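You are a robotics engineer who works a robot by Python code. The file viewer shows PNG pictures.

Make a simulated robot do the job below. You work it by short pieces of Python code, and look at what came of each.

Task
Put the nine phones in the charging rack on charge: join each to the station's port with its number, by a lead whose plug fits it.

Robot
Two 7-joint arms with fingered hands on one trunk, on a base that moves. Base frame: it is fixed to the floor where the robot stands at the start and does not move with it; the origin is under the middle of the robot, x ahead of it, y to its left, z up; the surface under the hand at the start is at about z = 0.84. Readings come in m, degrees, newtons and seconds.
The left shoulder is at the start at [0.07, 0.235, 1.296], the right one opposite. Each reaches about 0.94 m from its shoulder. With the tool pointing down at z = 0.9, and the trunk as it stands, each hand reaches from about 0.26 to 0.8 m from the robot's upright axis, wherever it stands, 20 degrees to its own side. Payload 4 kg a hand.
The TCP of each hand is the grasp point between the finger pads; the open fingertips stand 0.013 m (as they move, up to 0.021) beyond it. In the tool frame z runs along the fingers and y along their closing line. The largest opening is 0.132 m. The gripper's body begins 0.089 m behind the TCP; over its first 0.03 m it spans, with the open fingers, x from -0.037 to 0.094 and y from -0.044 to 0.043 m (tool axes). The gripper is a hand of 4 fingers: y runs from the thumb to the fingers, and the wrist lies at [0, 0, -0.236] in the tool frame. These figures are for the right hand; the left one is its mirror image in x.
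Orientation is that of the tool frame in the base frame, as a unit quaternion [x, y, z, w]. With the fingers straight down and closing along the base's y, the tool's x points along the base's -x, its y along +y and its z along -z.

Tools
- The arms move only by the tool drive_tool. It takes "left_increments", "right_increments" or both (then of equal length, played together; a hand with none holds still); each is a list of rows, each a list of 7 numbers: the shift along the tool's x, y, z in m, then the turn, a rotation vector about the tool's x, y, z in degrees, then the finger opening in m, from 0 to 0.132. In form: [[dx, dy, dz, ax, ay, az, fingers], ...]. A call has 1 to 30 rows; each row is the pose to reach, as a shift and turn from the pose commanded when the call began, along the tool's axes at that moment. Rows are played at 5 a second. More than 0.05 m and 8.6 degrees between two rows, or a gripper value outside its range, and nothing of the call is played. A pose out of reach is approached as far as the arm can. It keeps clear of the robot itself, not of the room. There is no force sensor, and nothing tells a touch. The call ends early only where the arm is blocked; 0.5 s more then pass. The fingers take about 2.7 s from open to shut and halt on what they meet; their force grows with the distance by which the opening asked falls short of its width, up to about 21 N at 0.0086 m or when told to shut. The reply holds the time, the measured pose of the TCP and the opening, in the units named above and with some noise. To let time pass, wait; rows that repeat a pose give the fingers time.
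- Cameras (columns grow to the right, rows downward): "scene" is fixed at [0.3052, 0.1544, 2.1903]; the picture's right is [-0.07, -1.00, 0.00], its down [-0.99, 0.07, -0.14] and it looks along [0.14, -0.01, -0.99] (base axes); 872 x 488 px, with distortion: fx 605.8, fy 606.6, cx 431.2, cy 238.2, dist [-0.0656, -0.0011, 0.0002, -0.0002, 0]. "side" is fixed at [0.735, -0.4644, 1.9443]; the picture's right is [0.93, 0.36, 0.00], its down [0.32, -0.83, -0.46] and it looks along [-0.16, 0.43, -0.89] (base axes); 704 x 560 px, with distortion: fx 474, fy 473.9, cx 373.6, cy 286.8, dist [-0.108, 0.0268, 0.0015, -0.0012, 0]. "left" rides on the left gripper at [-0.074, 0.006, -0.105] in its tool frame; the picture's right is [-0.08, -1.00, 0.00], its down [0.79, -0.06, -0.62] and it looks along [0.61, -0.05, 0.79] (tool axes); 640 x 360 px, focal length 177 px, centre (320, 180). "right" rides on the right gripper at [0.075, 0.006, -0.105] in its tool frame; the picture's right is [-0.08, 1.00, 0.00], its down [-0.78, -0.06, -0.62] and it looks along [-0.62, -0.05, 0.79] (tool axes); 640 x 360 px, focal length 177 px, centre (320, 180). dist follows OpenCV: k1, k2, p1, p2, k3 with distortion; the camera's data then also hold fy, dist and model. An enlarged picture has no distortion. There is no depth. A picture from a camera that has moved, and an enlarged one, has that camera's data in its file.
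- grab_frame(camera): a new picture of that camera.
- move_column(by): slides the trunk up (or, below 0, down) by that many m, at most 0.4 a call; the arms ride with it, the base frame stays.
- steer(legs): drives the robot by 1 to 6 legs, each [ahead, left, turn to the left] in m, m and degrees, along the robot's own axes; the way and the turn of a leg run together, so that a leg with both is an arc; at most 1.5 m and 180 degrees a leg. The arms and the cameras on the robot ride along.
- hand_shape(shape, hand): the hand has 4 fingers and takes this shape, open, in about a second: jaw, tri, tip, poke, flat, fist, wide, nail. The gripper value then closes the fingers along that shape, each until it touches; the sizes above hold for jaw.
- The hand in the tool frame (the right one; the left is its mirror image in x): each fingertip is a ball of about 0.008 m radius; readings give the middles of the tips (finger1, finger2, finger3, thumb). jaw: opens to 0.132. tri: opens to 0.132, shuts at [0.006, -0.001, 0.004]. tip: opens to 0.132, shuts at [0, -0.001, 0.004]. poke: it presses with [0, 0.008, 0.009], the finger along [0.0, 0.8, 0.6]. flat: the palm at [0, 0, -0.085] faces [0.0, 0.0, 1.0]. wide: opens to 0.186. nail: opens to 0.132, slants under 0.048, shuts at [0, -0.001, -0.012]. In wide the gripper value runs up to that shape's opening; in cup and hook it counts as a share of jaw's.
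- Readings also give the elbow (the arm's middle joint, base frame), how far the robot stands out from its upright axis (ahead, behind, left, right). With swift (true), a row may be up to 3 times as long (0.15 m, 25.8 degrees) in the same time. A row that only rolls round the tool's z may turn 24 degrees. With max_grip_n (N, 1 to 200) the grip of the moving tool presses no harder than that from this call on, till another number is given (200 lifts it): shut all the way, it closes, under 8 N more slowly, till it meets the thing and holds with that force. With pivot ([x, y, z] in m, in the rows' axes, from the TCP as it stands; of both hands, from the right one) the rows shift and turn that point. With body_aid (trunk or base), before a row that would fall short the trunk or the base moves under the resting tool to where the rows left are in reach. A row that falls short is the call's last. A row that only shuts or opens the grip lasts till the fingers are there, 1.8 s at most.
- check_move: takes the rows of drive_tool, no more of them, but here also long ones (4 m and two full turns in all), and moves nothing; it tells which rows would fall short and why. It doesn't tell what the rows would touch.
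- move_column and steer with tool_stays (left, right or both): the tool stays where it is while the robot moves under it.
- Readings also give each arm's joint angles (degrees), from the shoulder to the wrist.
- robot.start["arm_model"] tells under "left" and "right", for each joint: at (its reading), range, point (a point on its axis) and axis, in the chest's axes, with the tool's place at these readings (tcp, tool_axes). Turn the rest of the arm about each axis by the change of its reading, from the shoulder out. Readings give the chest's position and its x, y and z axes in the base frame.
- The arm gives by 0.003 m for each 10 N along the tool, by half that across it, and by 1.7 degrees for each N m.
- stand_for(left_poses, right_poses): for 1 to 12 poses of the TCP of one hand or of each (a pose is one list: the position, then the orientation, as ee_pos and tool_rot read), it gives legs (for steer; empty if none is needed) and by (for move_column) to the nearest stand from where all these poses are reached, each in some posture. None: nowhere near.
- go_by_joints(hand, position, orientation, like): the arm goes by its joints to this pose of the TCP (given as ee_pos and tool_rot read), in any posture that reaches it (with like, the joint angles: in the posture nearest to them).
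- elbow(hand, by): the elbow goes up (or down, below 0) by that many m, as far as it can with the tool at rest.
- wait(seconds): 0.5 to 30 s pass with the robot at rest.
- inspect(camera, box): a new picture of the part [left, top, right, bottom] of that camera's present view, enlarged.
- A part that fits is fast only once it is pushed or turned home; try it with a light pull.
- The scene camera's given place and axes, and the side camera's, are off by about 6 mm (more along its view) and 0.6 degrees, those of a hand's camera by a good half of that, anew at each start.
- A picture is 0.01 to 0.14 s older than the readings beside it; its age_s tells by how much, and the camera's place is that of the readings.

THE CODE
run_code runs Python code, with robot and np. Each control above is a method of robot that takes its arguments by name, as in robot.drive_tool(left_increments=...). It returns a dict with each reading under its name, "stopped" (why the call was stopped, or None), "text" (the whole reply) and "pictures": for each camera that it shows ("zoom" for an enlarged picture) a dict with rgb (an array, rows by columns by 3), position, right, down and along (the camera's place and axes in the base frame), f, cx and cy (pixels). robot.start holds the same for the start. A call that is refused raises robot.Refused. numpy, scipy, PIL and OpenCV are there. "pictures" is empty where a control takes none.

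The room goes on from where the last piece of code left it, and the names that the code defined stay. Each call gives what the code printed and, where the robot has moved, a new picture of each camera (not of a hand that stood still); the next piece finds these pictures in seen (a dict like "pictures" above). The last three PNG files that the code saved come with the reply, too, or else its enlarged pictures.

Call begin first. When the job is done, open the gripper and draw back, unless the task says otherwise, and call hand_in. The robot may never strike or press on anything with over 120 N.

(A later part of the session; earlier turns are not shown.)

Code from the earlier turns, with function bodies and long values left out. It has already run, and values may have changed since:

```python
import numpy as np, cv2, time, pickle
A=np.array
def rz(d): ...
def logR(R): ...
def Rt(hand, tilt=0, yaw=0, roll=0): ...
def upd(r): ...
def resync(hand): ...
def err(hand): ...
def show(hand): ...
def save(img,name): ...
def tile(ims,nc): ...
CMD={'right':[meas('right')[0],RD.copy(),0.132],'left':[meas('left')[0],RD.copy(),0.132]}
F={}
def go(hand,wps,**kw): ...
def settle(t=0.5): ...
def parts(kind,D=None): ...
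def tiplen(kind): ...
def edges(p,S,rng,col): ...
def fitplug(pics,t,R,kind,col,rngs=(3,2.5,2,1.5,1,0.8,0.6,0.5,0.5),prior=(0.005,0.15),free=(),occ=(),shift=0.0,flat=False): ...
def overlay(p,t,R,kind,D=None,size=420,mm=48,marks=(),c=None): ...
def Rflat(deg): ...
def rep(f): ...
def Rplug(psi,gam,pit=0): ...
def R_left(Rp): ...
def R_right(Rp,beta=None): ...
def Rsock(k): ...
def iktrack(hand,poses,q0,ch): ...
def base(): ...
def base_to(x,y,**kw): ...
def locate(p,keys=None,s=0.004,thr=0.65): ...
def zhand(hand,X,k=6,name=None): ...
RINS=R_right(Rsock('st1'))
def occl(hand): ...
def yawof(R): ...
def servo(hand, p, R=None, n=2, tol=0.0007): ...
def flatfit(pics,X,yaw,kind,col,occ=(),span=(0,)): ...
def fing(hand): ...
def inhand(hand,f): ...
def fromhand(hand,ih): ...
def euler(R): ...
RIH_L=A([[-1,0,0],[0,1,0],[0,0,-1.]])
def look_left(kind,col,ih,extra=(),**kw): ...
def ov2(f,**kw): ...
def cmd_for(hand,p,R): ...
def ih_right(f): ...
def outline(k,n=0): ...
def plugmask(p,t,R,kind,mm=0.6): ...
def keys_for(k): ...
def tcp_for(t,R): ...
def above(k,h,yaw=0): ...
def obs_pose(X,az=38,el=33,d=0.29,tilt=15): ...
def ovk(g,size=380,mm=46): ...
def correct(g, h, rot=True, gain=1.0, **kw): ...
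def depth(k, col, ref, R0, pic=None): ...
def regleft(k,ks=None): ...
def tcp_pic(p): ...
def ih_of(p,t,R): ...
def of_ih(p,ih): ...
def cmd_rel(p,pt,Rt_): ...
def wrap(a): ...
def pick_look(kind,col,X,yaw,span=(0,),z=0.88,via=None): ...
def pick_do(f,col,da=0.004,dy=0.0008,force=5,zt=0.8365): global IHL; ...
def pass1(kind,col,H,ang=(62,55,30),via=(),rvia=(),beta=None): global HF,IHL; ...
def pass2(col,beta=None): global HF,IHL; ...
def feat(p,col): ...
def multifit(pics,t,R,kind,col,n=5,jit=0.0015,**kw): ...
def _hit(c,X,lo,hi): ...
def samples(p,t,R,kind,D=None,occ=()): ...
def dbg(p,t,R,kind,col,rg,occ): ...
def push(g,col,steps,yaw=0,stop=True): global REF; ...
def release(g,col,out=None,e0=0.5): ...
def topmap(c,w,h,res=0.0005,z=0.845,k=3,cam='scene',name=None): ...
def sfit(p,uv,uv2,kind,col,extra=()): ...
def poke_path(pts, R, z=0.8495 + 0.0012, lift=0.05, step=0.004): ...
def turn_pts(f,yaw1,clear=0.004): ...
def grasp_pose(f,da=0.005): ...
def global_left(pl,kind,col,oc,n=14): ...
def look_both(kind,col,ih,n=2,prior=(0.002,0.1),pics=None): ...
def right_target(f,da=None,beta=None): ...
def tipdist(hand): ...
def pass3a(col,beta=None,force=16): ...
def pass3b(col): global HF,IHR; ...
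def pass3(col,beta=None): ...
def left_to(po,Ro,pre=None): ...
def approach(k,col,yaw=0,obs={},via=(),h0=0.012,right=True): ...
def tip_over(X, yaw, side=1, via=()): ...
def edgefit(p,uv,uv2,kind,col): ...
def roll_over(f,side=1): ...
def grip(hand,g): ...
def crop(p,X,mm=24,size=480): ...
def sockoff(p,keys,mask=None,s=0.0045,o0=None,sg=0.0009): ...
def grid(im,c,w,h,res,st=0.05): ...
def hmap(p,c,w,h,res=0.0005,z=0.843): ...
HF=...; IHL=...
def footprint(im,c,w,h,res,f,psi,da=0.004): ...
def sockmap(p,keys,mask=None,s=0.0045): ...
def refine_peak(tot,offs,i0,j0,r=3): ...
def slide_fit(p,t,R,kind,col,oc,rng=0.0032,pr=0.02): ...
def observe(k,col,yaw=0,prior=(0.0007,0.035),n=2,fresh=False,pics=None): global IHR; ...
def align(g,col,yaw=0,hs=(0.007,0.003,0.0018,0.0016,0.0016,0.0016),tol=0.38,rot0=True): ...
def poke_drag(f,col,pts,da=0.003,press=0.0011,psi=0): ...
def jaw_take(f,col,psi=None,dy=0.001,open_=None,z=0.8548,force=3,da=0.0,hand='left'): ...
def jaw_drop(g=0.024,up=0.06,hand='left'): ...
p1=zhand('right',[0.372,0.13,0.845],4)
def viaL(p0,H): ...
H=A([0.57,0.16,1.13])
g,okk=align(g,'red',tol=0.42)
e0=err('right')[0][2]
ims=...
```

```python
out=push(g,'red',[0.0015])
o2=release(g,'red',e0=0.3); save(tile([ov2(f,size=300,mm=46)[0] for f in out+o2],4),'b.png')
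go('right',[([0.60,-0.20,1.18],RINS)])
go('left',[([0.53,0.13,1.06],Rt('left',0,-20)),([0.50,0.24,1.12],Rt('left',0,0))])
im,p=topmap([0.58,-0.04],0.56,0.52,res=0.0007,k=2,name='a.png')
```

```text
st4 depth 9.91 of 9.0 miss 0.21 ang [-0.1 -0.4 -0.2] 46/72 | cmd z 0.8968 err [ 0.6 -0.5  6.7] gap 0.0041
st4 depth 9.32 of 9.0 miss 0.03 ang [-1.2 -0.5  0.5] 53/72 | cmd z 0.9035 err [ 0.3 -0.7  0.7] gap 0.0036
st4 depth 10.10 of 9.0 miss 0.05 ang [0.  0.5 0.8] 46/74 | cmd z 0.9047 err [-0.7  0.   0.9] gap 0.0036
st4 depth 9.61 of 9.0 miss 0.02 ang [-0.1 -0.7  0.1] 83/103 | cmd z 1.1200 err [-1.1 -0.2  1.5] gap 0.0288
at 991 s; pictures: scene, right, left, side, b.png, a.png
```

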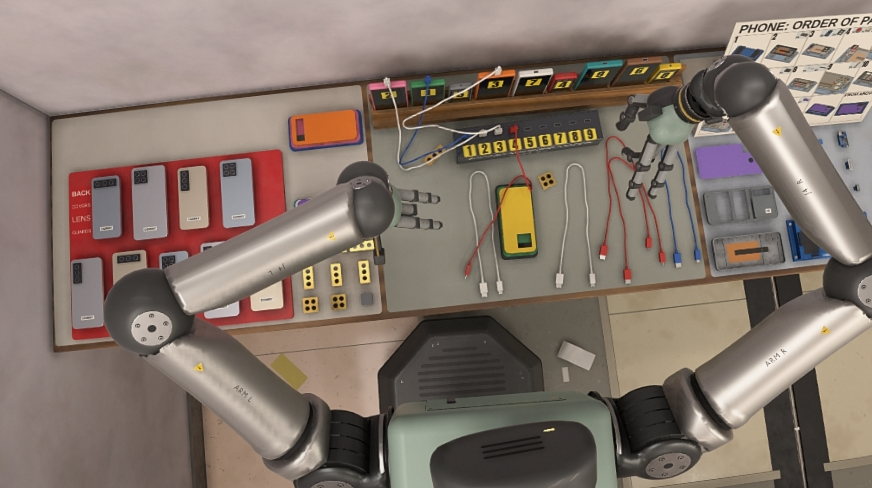

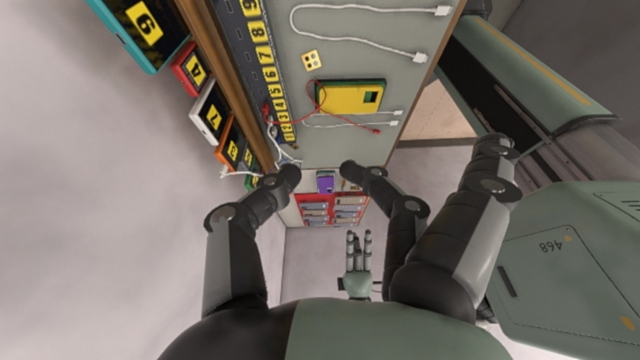

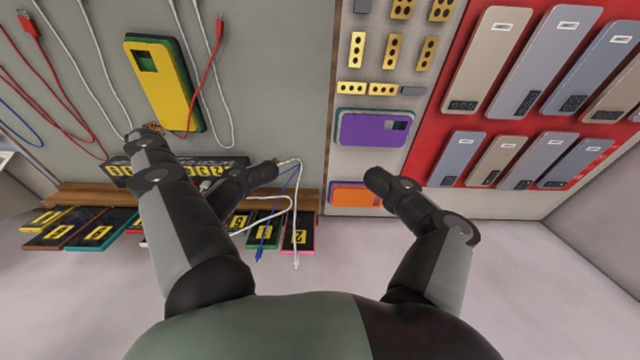

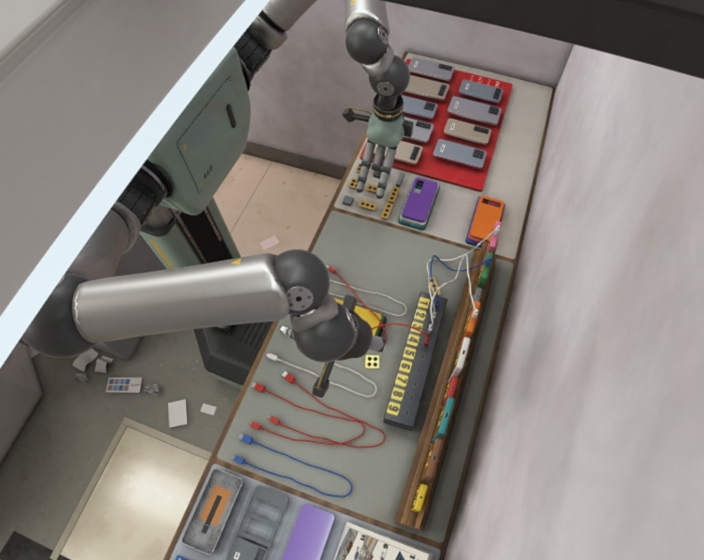

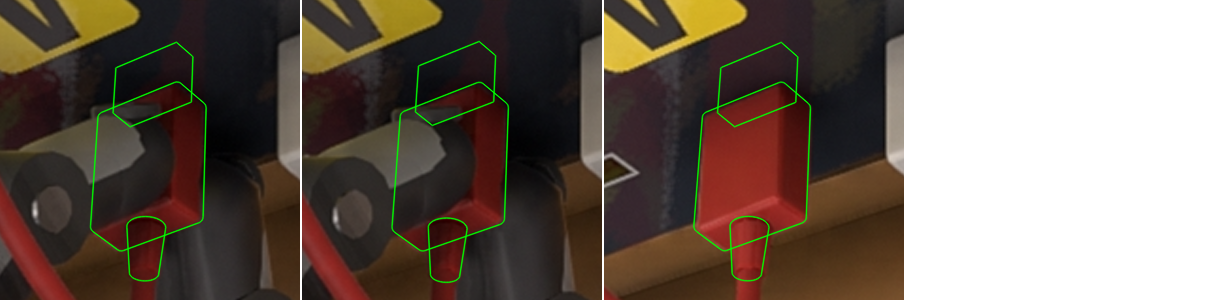

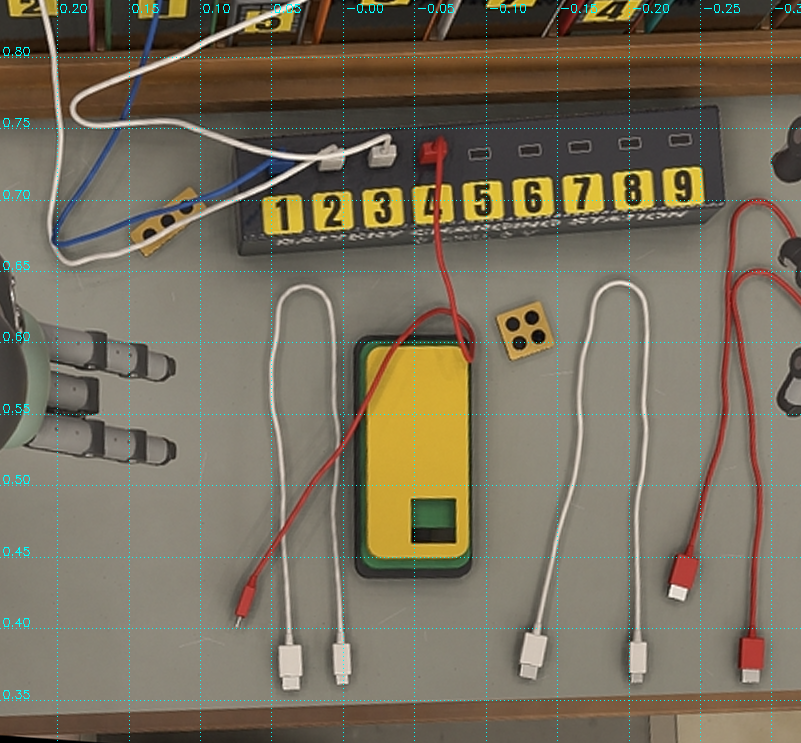

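```python
grip('left',0.026)
go('left',[([0.47,0.10,1.10],Rt('left',0,0))]); go('right',[([0.57,-0.24,1.20],RINS)])
base_to(0.06,-0.23)
f=pick_look('A','red',[0.385,-0.285],178)
ims=pick_do(f,'red',zt=0.836); save(tile(ims,2),'a.png')
```

```text
base [ 0.063  -0.2241 -1.1   ] [0.584, 0.287, 0.381, 0.569]
plug [ 0.3834 -0.2846  0.8433] 177.1 good 106/123 rms 0.10 sd [0.15 0.03 0.24 0.17 0.17 0.16]
fine [-0.8126 -1.6013] good 121/123 rms 0.08 sd [0.12 0.04 0.19 0.17 0.16 0.17] zerr -2.9
pos [0.379, -0.2848, 0.8364] f2 [-0.0007, 0.0205, -0.011] th [-0.0001, -0.0223, -0.013] gap 0.0271
pos [0.3781, -0.2854, 0.8489] f2 [-0.0003, 0.0127, -0.0105] th [0.0, -0.0181, -0.0131] gap 0.0113
in hand [ 3.792  -2.5106 -7.025 ] [ 4.1 -0.8 -1. ] good 88/101 rms 0.07 sd [0.37 0.05 0.49 0.77 0.67 0.24]
at 1007 s; pictures: scene, right, left, side, a.png
```

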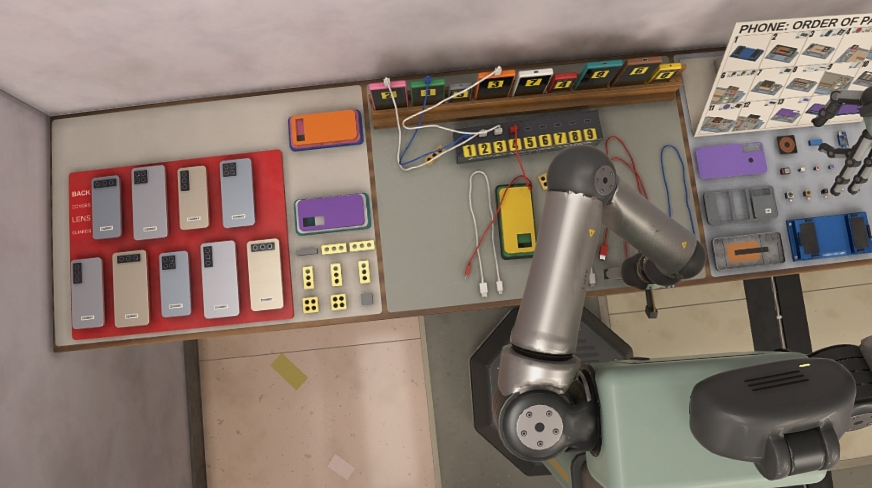

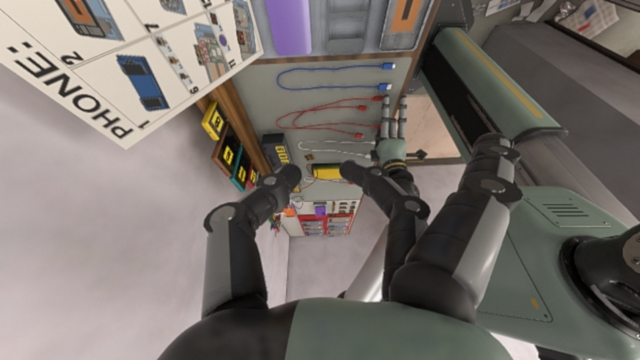

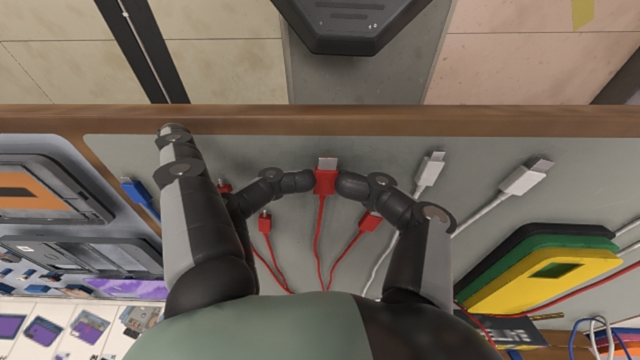

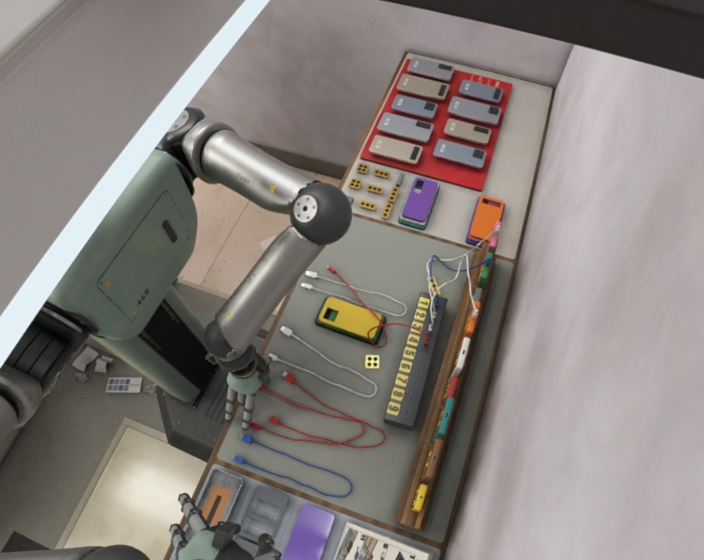

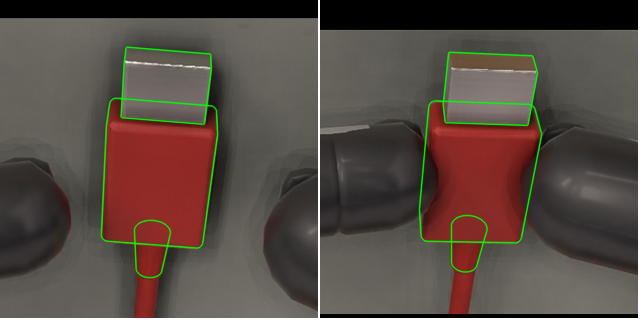

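```python
H=A([0.58,-0.15,1.13])
ims=pass1('A','red',H,via=viaL(CMD['left'][0],H),rvia=[(H+[0,-0.24,0.04],RINS)])
ims+=pass2('red'); save(tile(ims,2),'a.png')
```

```text
pos [0.5775, -0.1542, 1.1294] f2 [-0.0003, 0.0127, -0.0105] th [-0.0001, -0.0176, -0.0131] gap 0.011
good 129/145 rms 0.07 sd [0.57 0.65 0.68 0.34 0.32 0.21] [ 3.7992 -2.0558 -4.9778] [  4.7 -10.8  -1.2] [0.5162 1.3606 0.5028]
good 130/155 rms 0.08 sd [0.57 0.61 0.59 0.34 0.23 0.35] [ 1.8712 -2.9544 -3.2844] [ 16.2 -17.1  -3.8] [-0.5171 -0.3458 -2.1458]
to go [ 0.9507  5.3889 24.1474] [9.7884 1.5958 7.8608]
at 1019 s; pictures: scene, right, left, side, a.png
```

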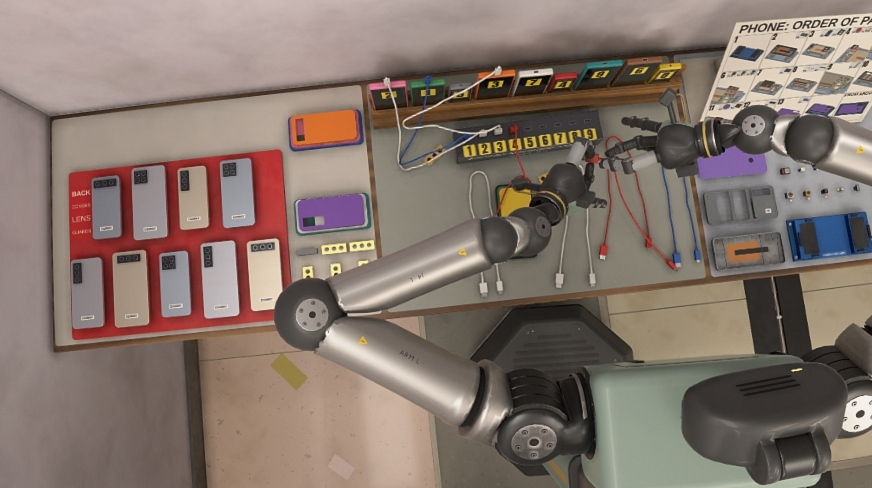

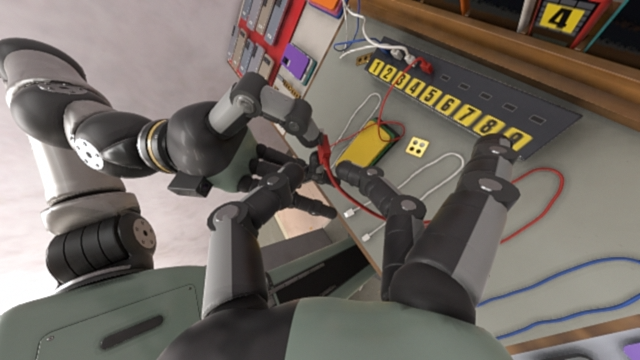

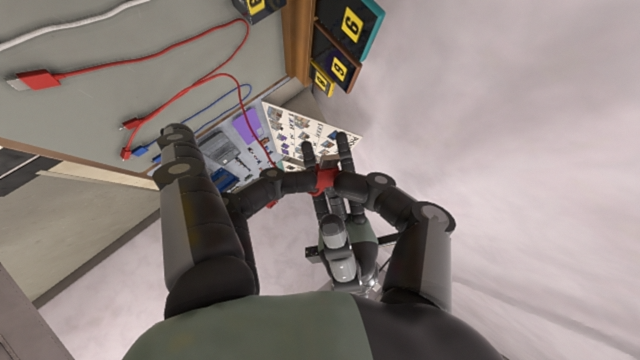

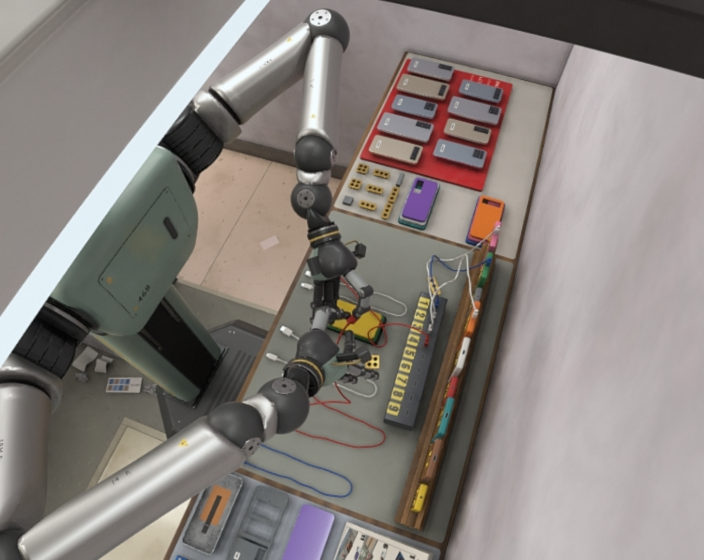

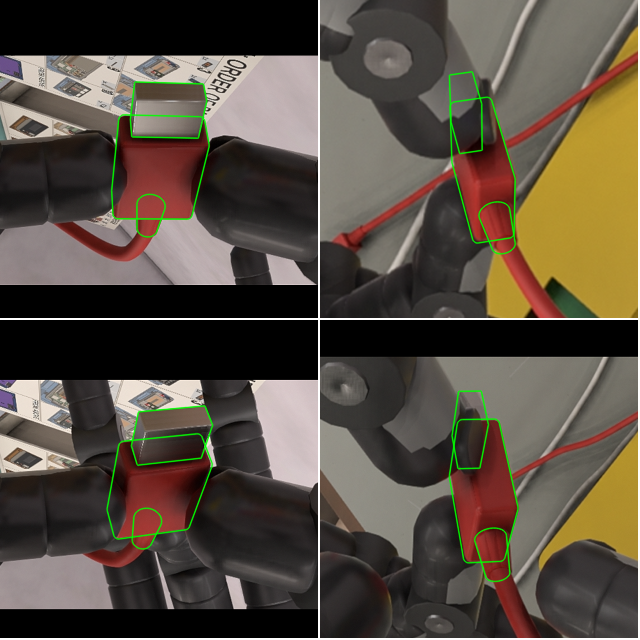

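```python
def pass2b(col,beta=None,back=0.02):
    global IHL,HF
    f=HF; pc,Rc_=right_target(f,beta=beta)
    go('right',[(pc-Rc_[:,2]*back,Rc_)],step=0.02)
    f=look_both(f['kind'],col,IHL); IHL=ih_of(f['pics'][0],f['t']+f['sh'][0],f['R']); print(rep(f),IHL[0]*1000,euler(RIH_L.T@IHL[1]),(f['sh'][1]-f['sh'][0])*1000)
    pc,Rc_=right_target(f,beta=beta); a=np.degrees(logR(CMD['right'][1].T@Rc_)); print('to go',CMD['right'][1].T@(pc-CMD['right'][0])*1000,a)
    HF=f; return ov2(f,size=318,mm=60),np.linalg.norm(a)
ims,a_=pass2b('red')
if a_<7 and HF['good']>0.6*HF['n']: ims+=pass3('red')
save(tile(ims,2),'a.png')
```

```text
good 152/180 rms 0.08 sd [0.57 0.63 0.58 0.33 0.15 0.31] [ 1.7963 -2.8702 -3.0925] [ 15.8 -17.2  -3.9] [-1.035  -0.2349 -2.1646]
to go [-0.0165  0.1172 17.9413] [ 0.0074 -0.2782 -0.3949]
pos [0.5776, -0.1633, 1.1361] f2 [-0.0008, 0.0078, 0.005] th [-0.0005, -0.0113, 0.0029] gap 0.0037
pos [0.5777, -0.163, 1.1363] f2 [-0.0008, 0.0078, 0.005] th [-0.0002, -0.0111, 0.0032] gap 0.0038
right holds good 139/162 rms 0.09 sd [0.74 0.91 0.74 0.45 0.17 0.24] [ 0.2631 -1.3528 11.5522] [-0.7 -3.3  0.1]
at 1031 s; pictures: scene, right, left, side, a.png
```

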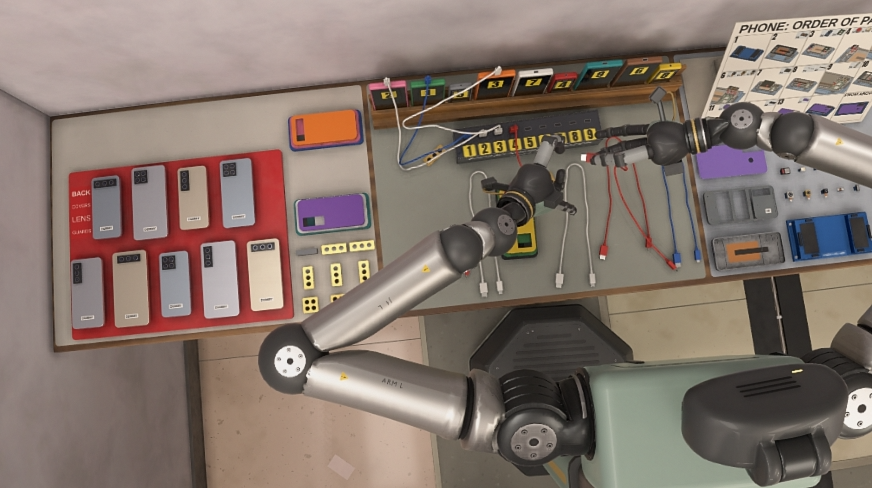

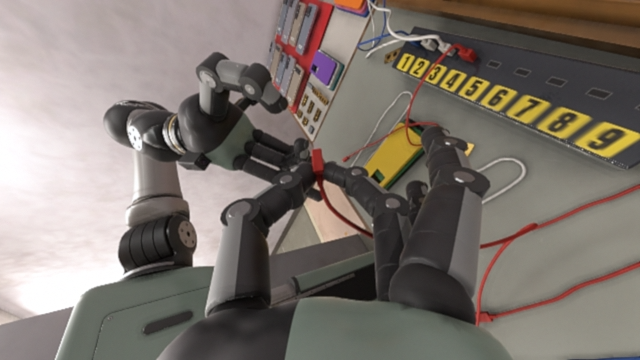

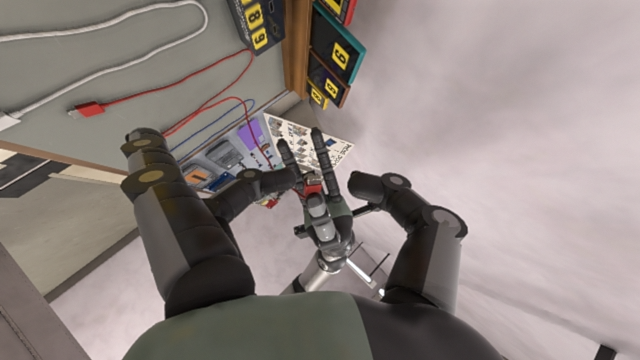

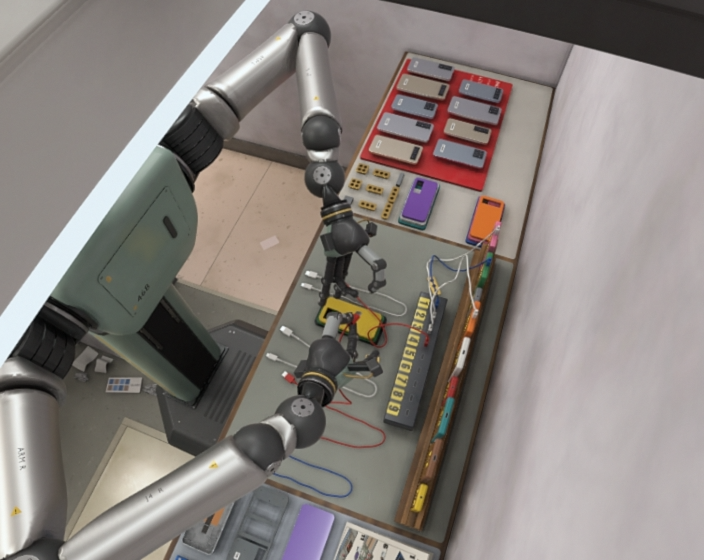

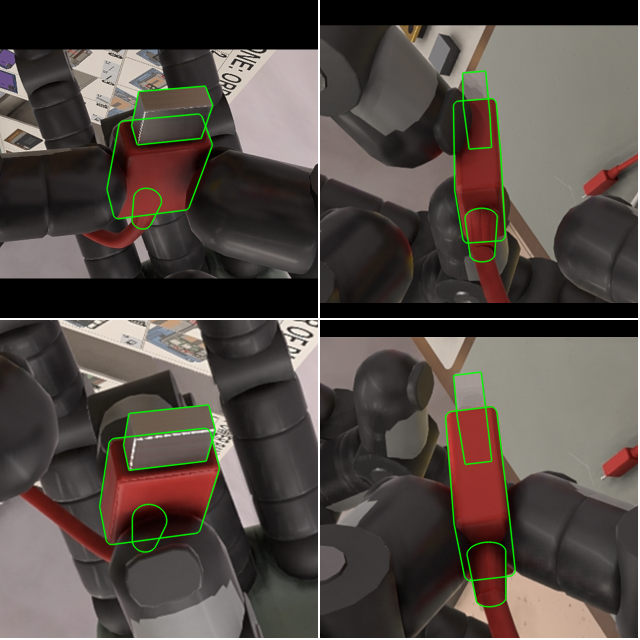

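```python
go('left',[(CMD['left'][0]+[-0.02,0.03,0.0],None,0.06)])
base_to(0.08,-0.08,tool_stays='right')
g=approach('st5','red',obs=dict(az=35,el=33,d=0.30)); ims=ovk(g,size=318)
save(tile(ims,2),'a.png')
```

```text
base [ 0.0863 -0.0805 -0.6   ] [0.594, 0.288, 0.65, 0.606]
pos [0.7182, -0.0862, 0.9498] f2 [-0.0008, 0.0078, 0.005] th [-0.0002, -0.0111, 0.0032] gap 0.0038
st5 h 15.39 w 0.16 n 2.08 | ang [ 2.9 -1.3 -1.9] | 127/214 ray 0.10 sock [0.81 0.88] off [ 0.5 -1.2] [-1.2  1.9] | ih [ 1.6 -1.3  9.2] [ 2.3 -4.7 -1.8] | err [-0.   2.5  1.9]
at 1054 s; pictures: scene, right, left, side, a.png
```

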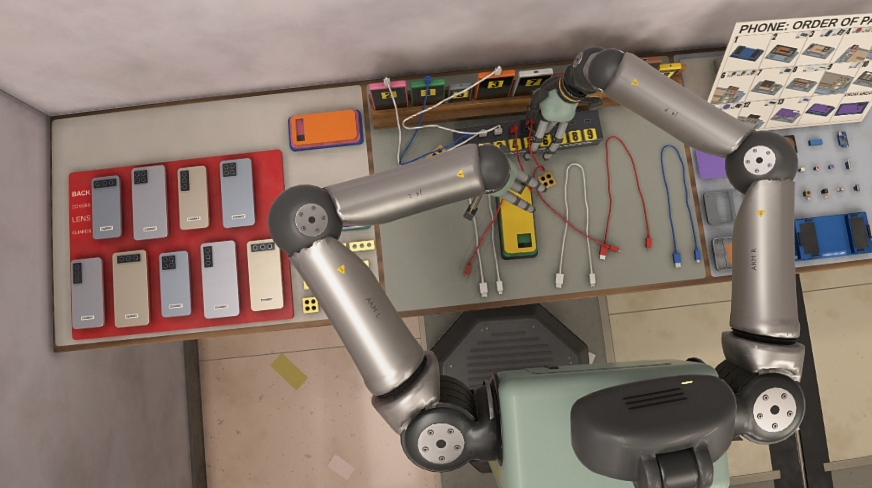

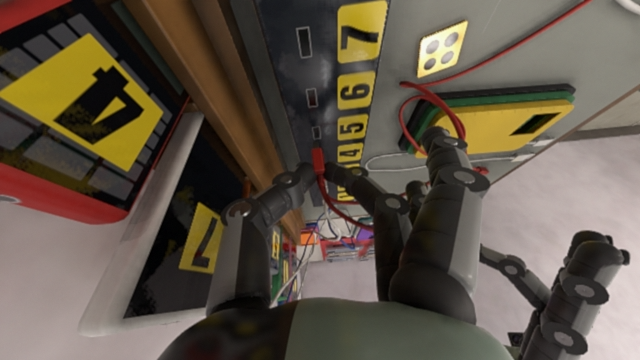

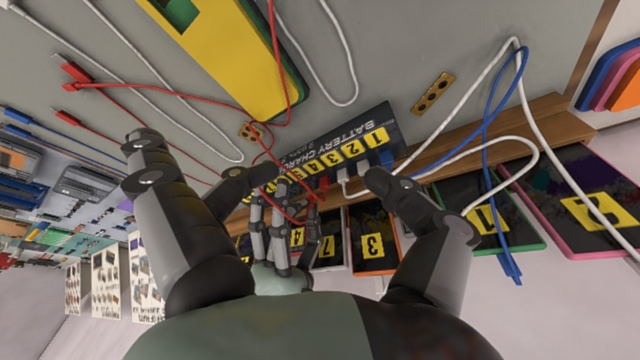

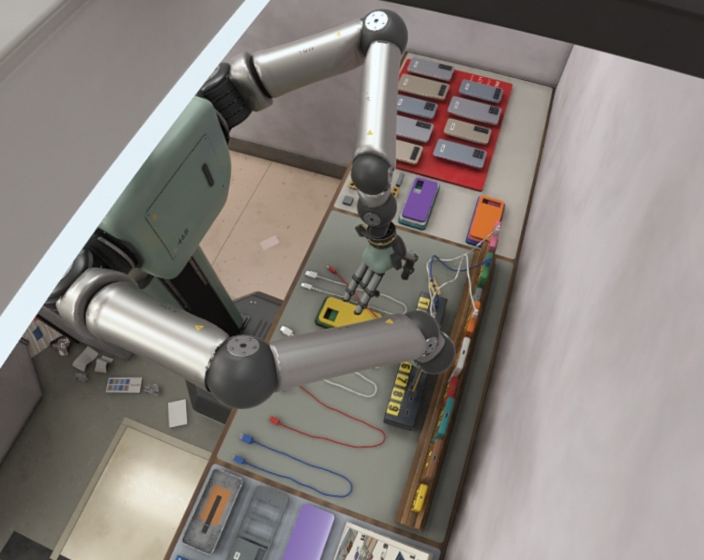

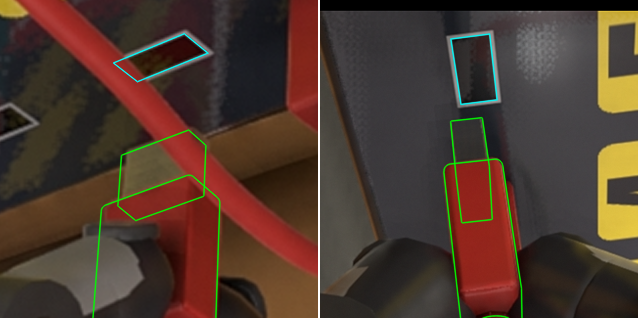

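```python
po,Ro=obs_pose(F['st5']+[0,0,0.015],az=36,el=21,d=0.30,tilt=27); print(po); go('left',[(po,Ro)],step=0.015); settle(1.0)
g=observe('st5','red',prior=(0.002,0.1),n=4); ims=ovk(g,size=300,mm=46)
g,okk=align(g,'red',tol=0.42); print(okk); ims+=ovk(g,size=300,mm=36); e0=err('right')[0][2]
save(tile(ims,4),'a.png')
```

```text
[0.5878 0.0152 0.9503]
st5 h 15.19 w 1.13 n 1.91 | ang [ 1.4 -1.2 -0.5] | 120/207 ray 0.02 sock [0.91 0.91] off [-0.7 -0.6] [-1.1  1.9] | ih [ 1.5 -1.1  9.6] [ 0.8 -4.6 -0.3] | err [-0.   2.7  1.9]
st5 h 6.25 w -0.46 n -0.15 | ang [ 0.2 -0.4 -0.2] | 136/213 ray 0.02 sock [0.67 0.52] off [-0.7 -0.6] [-0.5  1.1] | ih [ 1.6 -1.1  9.5] [ 0.8 -4.6 -0.4] | err [0.4 3.5 1.4]
st5 h 3.28 w -0.98 n 0.57 | ang [ 0.1 -1.1 -0.9] | 150/216 ray 0.10 sock [0.6  0.37] off [-0.7 -0.6] [-1.2  0.9] | ih [ 1.5 -1.2  9.7] [ 0.9 -4.9 -0.8] | err [-0.1  2.3  2.3]
st5 h 1.25 w -0.83 n -0.26 | ang [ 0.6 -0.5 -0.3] | 142/217 ray 0.20 sock [0.53 0.31] off [-0.6 -0.8] [-2.   2.1] | ih [ 1.5 -1.3  9.6] [ 1.3 -4.9 -1. ] | err [-1.1  2.3  1.4]
st5 h 1.68 w 0.23 n -0.36 | ang [-1.7 -0.3 -0.9] | 146/211 ray 0.16 sock [0.54 0.28] off [-0.6 -0.7] [-1.2  0.1] | ih [ 1.4 -1.3  9.7] [ 0.7 -5.2 -1.2] | err [0.2 1.4 1.3]
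True
at 1060 s; pictures: scene, right, left, side, a.png
```

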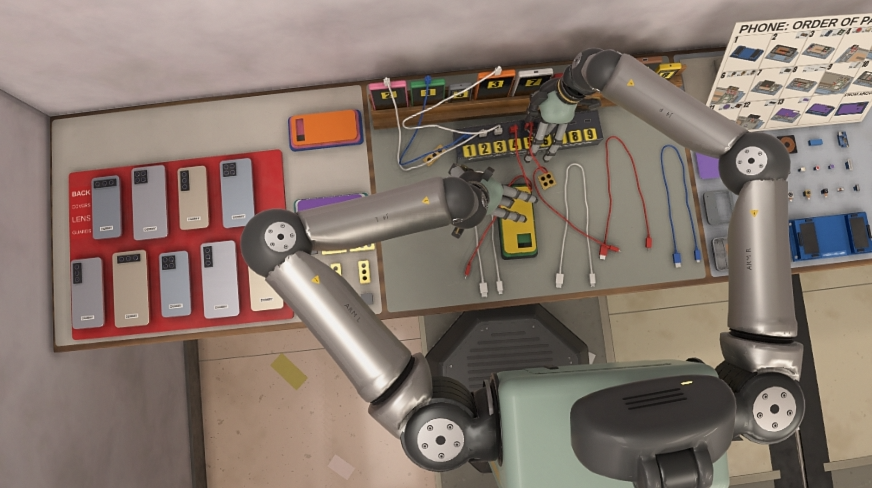

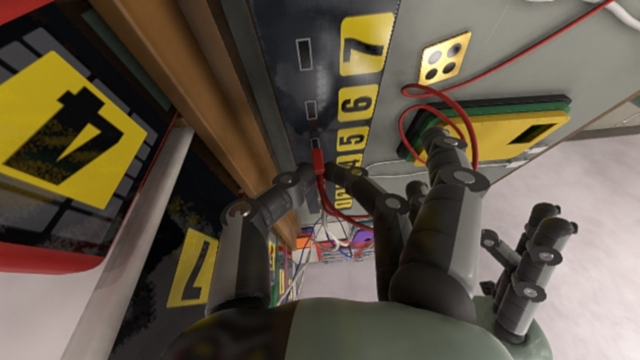

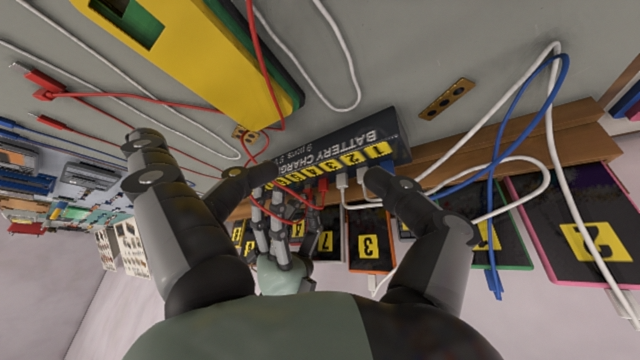

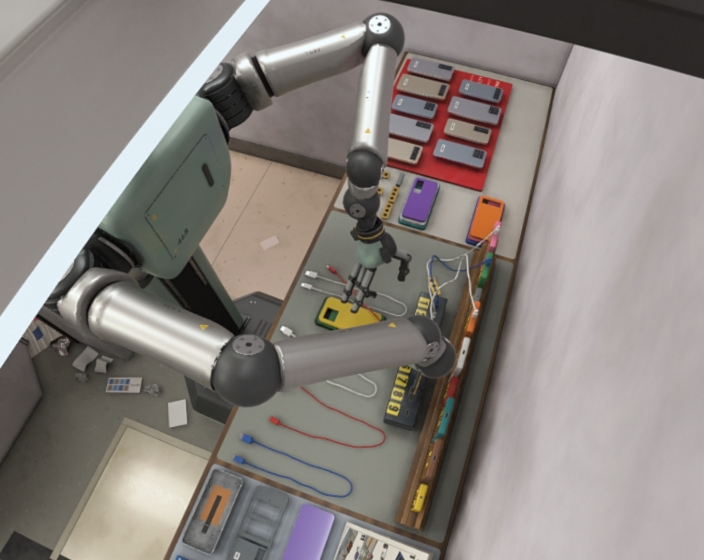

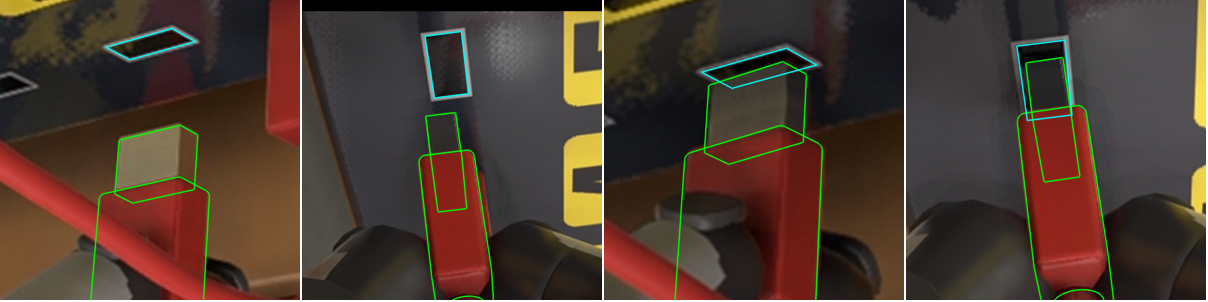

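```python
out=push(g,'red',[0.004,0.004,0.004,0.003,0.002,0.002]); ims=[ov2(f,size=300,mm=46)[0] for f in out]
save(tile(ims,3),'a.png'); print(e0)
```

```text
st5 depth 0.76 of 9.0 miss 0.28 ang [ 0.2  0.1 -1.5] 64/79 | cmd z 0.9142 err [0.8 1.  3.4] gap 0.0038
st5 depth 3.00 of 9.0 miss 0.17 ang [ 0.7 -0.6 -1.6] 52/81 | cmd z 0.9102 err [0.  1.3 3.3] gap 0.0038
st5 depth 4.61 of 9.0 miss 0.03 ang [ 0.1 -0.4 -2.2] 55/83 | cmd z 0.9062 err [-0.2  2.1  5. ] gap 0.0038
st5 depth 5.25 of 9.0 miss 0.05 ang [ 0.2 -0.4 -2.4] 62/79 | cmd z 0.9032 err [0.9 2.1 8.9] gap 0.0039
st5 depth 8.64 of 9.0 miss 0.11 ang [-1.5  0.4 -2.1] 64/82 | cmd z 0.9012 err [1.3 1.9 5.8] gap 0.0039
st5 depth 9.70 of 9.0 miss 0.15 ang [-1.2  0.4 -1.6] 71/82 | cmd z 0.8992 err [1.3 1.5 7.5] gap 0.0039
1.3
at 1065 s; pictures: scene, right, side, a.png
```

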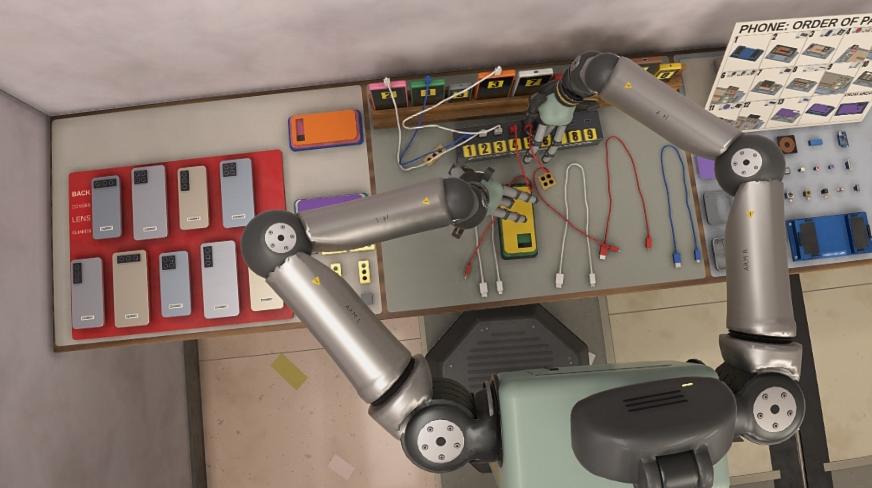

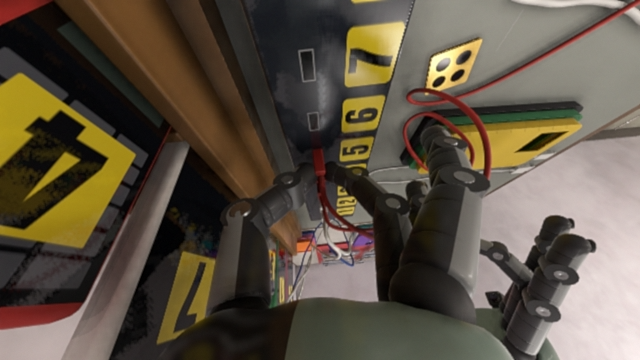

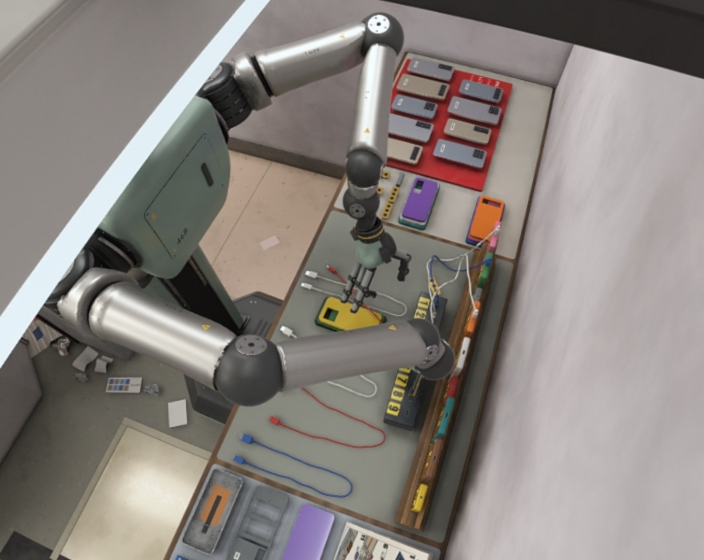

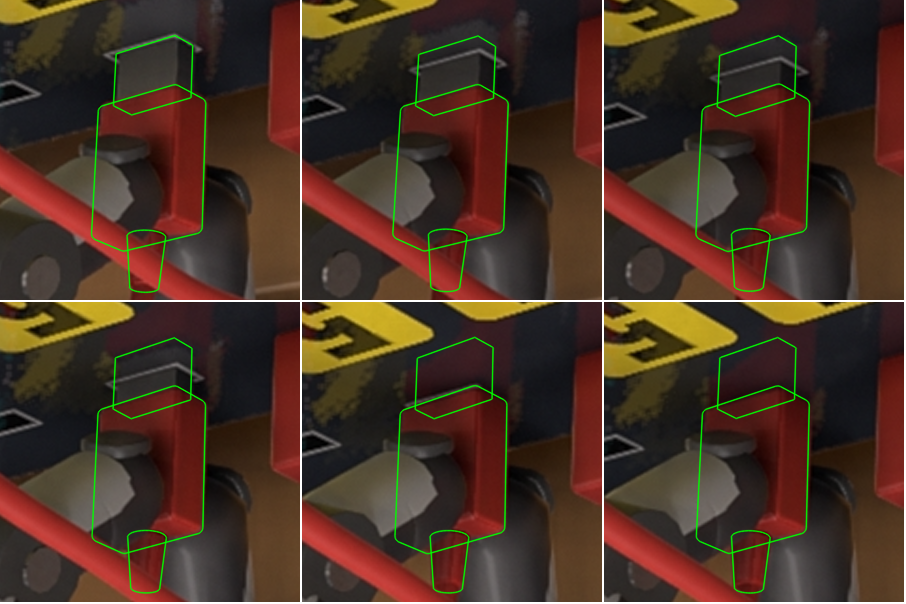

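```python
OUTV=[[0,-0.012,0.025],[0,-0.03,0.08],[-0.05,-0.08,0.21]]
out=push(g,'red',[0.001])
o2=release(g,'red',e0=1.5,out=OUTV); save(tile([ov2(f,size=300,mm=46)[0] for f in out+o2],4),'b.png')
go('right',[([0.62,-0.38,1.20],RINS)])
go('left',[([0.54,0.06,1.05],Rt('left',0,-20)),([0.50,0.14,1.12],Rt('left',0,0))])
im,p=topmap([0.58,-0.14],0.62,0.50,res=0.0007,k=2,name='a.png')
```

```text
st5 depth 9.79 of 9.0 miss 0.04 ang [-1.1  0.3 -1.3] 69/81 | cmd z 0.8982 err [1.4 1.6 8.4] gap 0.0042
st5 depth 9.53 of 9.0 miss 0.00 ang [-0.6  1.  -0.9] 70/81 | cmd z 0.9054 err [1.2 1.5 2. ] gap 0.004
st5 depth 9.81 of 9.0 miss 0.10 ang [-0.4  0.7 -0.9] 73/79 | cmd z 0.9066 err [0.3 2.5 1.4] gap 0.0039
st5 depth 9.61 of 9.0 miss 0.03 ang [-0.2 -0.4 -0.5] 101/104 | cmd z 1.1146 err [0.  2.5 2.5] gap 0.0298
at 1079 s; pictures: scene, right, left, side, b.png, a.png
```

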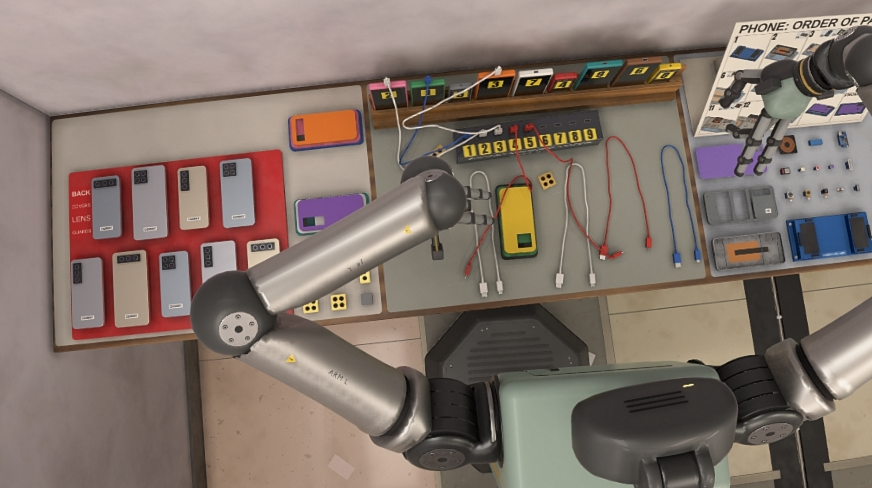

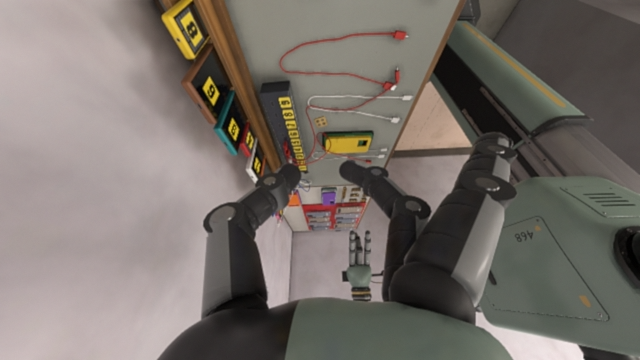

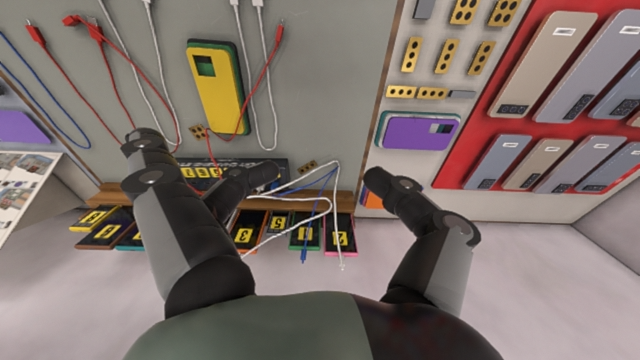

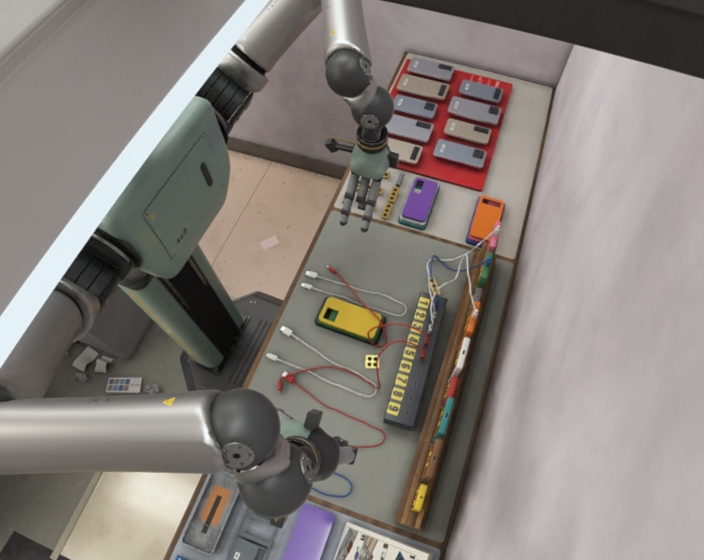

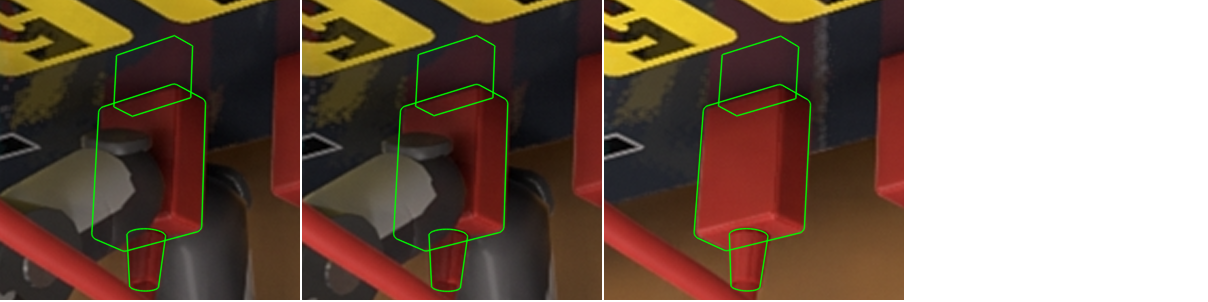

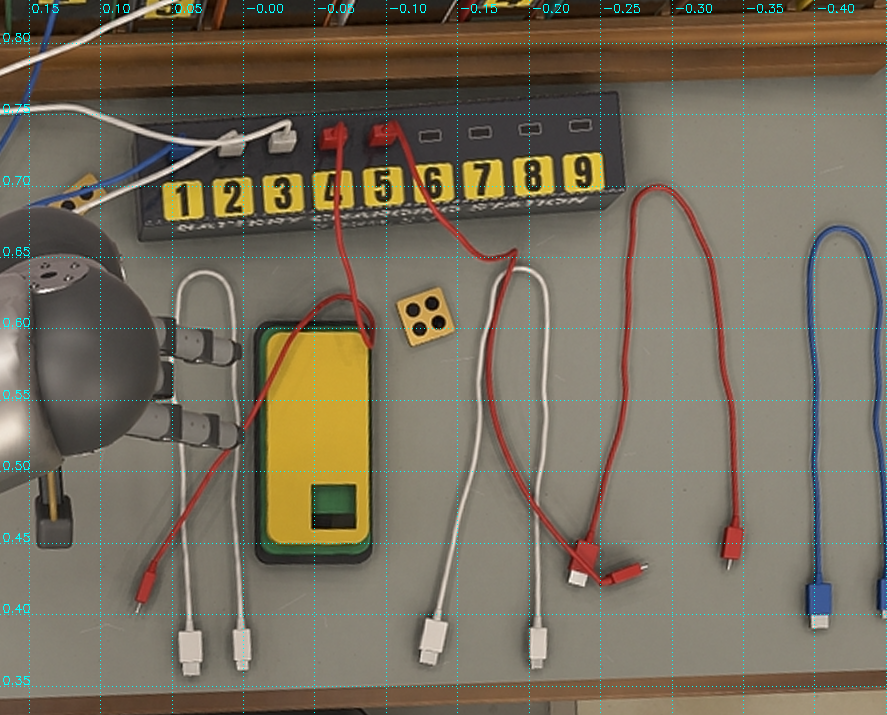

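```python
go('right',[([0.60,-0.36,1.22],RINS)]); go('left',[([0.49,0.0,1.10],Rt('left',0,0))])
base_to(0.05,-0.25)
go('left',[([0.45,-0.265,0.96],Rt('left',0,0))])
p1=zhand('left',[0.43,-0.262,0.845],4); save(p1['rgb'],'a.png'); show('left')
```

```text
base [ 0.0506 -0.2412 -0.7   ] [0.583, 0.287, 0.45, 0.554]
left off by [  3.1 -10.8  -0.7] [0.23 0.46 0.23]
STOPPED: None
Traceback (most recent call last):
  File "code155", line 3, in <module>
    go('left',[([0.45,-0.265,0.96],Rt('left',0,0))])
    ~~^^^^^^^^^^^^^^^^^^^^^^^^^^^^^^^^^^^^^^^^^^^^^^
RuntimeError: stopped
at 1087 s; pictures: scene, right, left, side
```

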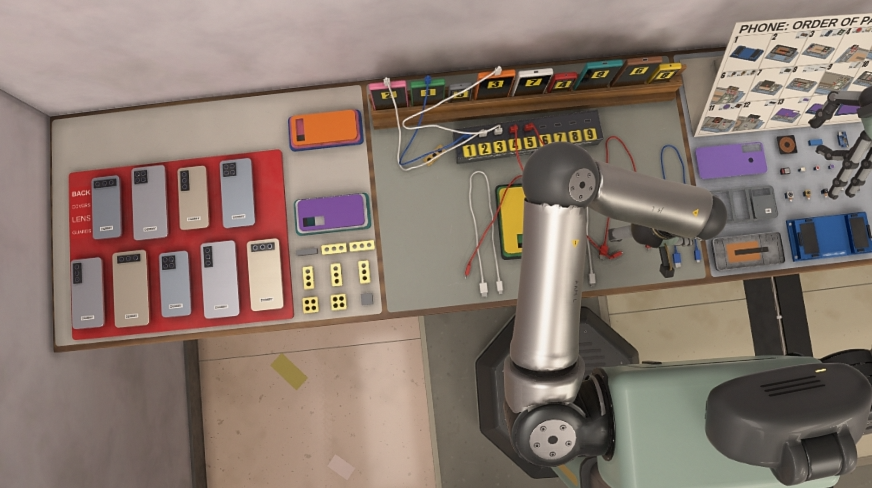

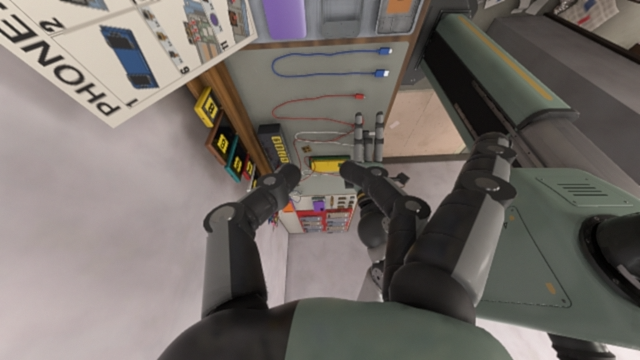

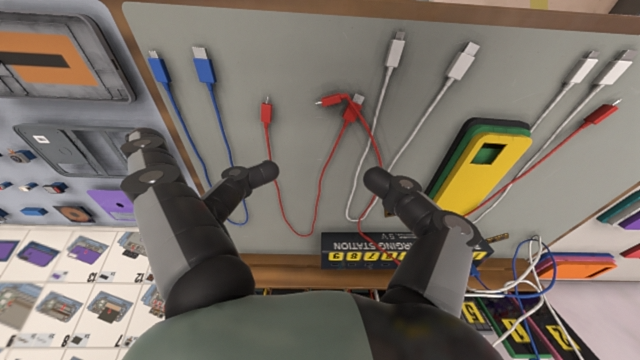

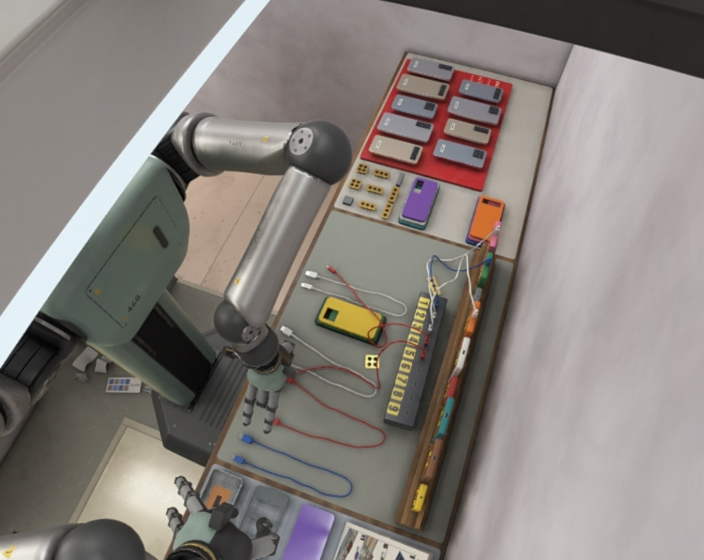

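```python
settle(); print(base())
for h in CMD: resync(h)
def base_to(x,y,**kw):
    b=base(); d=rz(-b[2])@A([x-b[0],y-b[1],0])
    r=upd(robot.steer(legs=[[float(d[0]),float(d[1]),float(-b[2]) if abs(b[2])>1.0 else 0.0]],**kw))
    if r['stopped']: print('STEER STOPPED',r['stopped'])
    for i in range(4):
        b0=base(); settle()
        if np.linalg.norm((base()-b0)[:2])<0.0015: break
    for h in CMD: resync(h)
    print('base',base(),i)
p1=zhand('left',[0.43,-0.262,0.845],4); save(p1['rgb'],'a.png'); show('left')
```

```text
[ 0.0552 -0.2465 -0.8   ]
left pos [0.4493, -0.274, 0.9606] err [0. 0. 0.] [0. 0. 0.] gap 0.0603 q [115.6, 0.9, -113.9, 116.3, -59.4, 12.4, 114.3] elb [0.4446, -0.0374, 1.4151]
at 1087 s; pictures: scene, side, a.png
```

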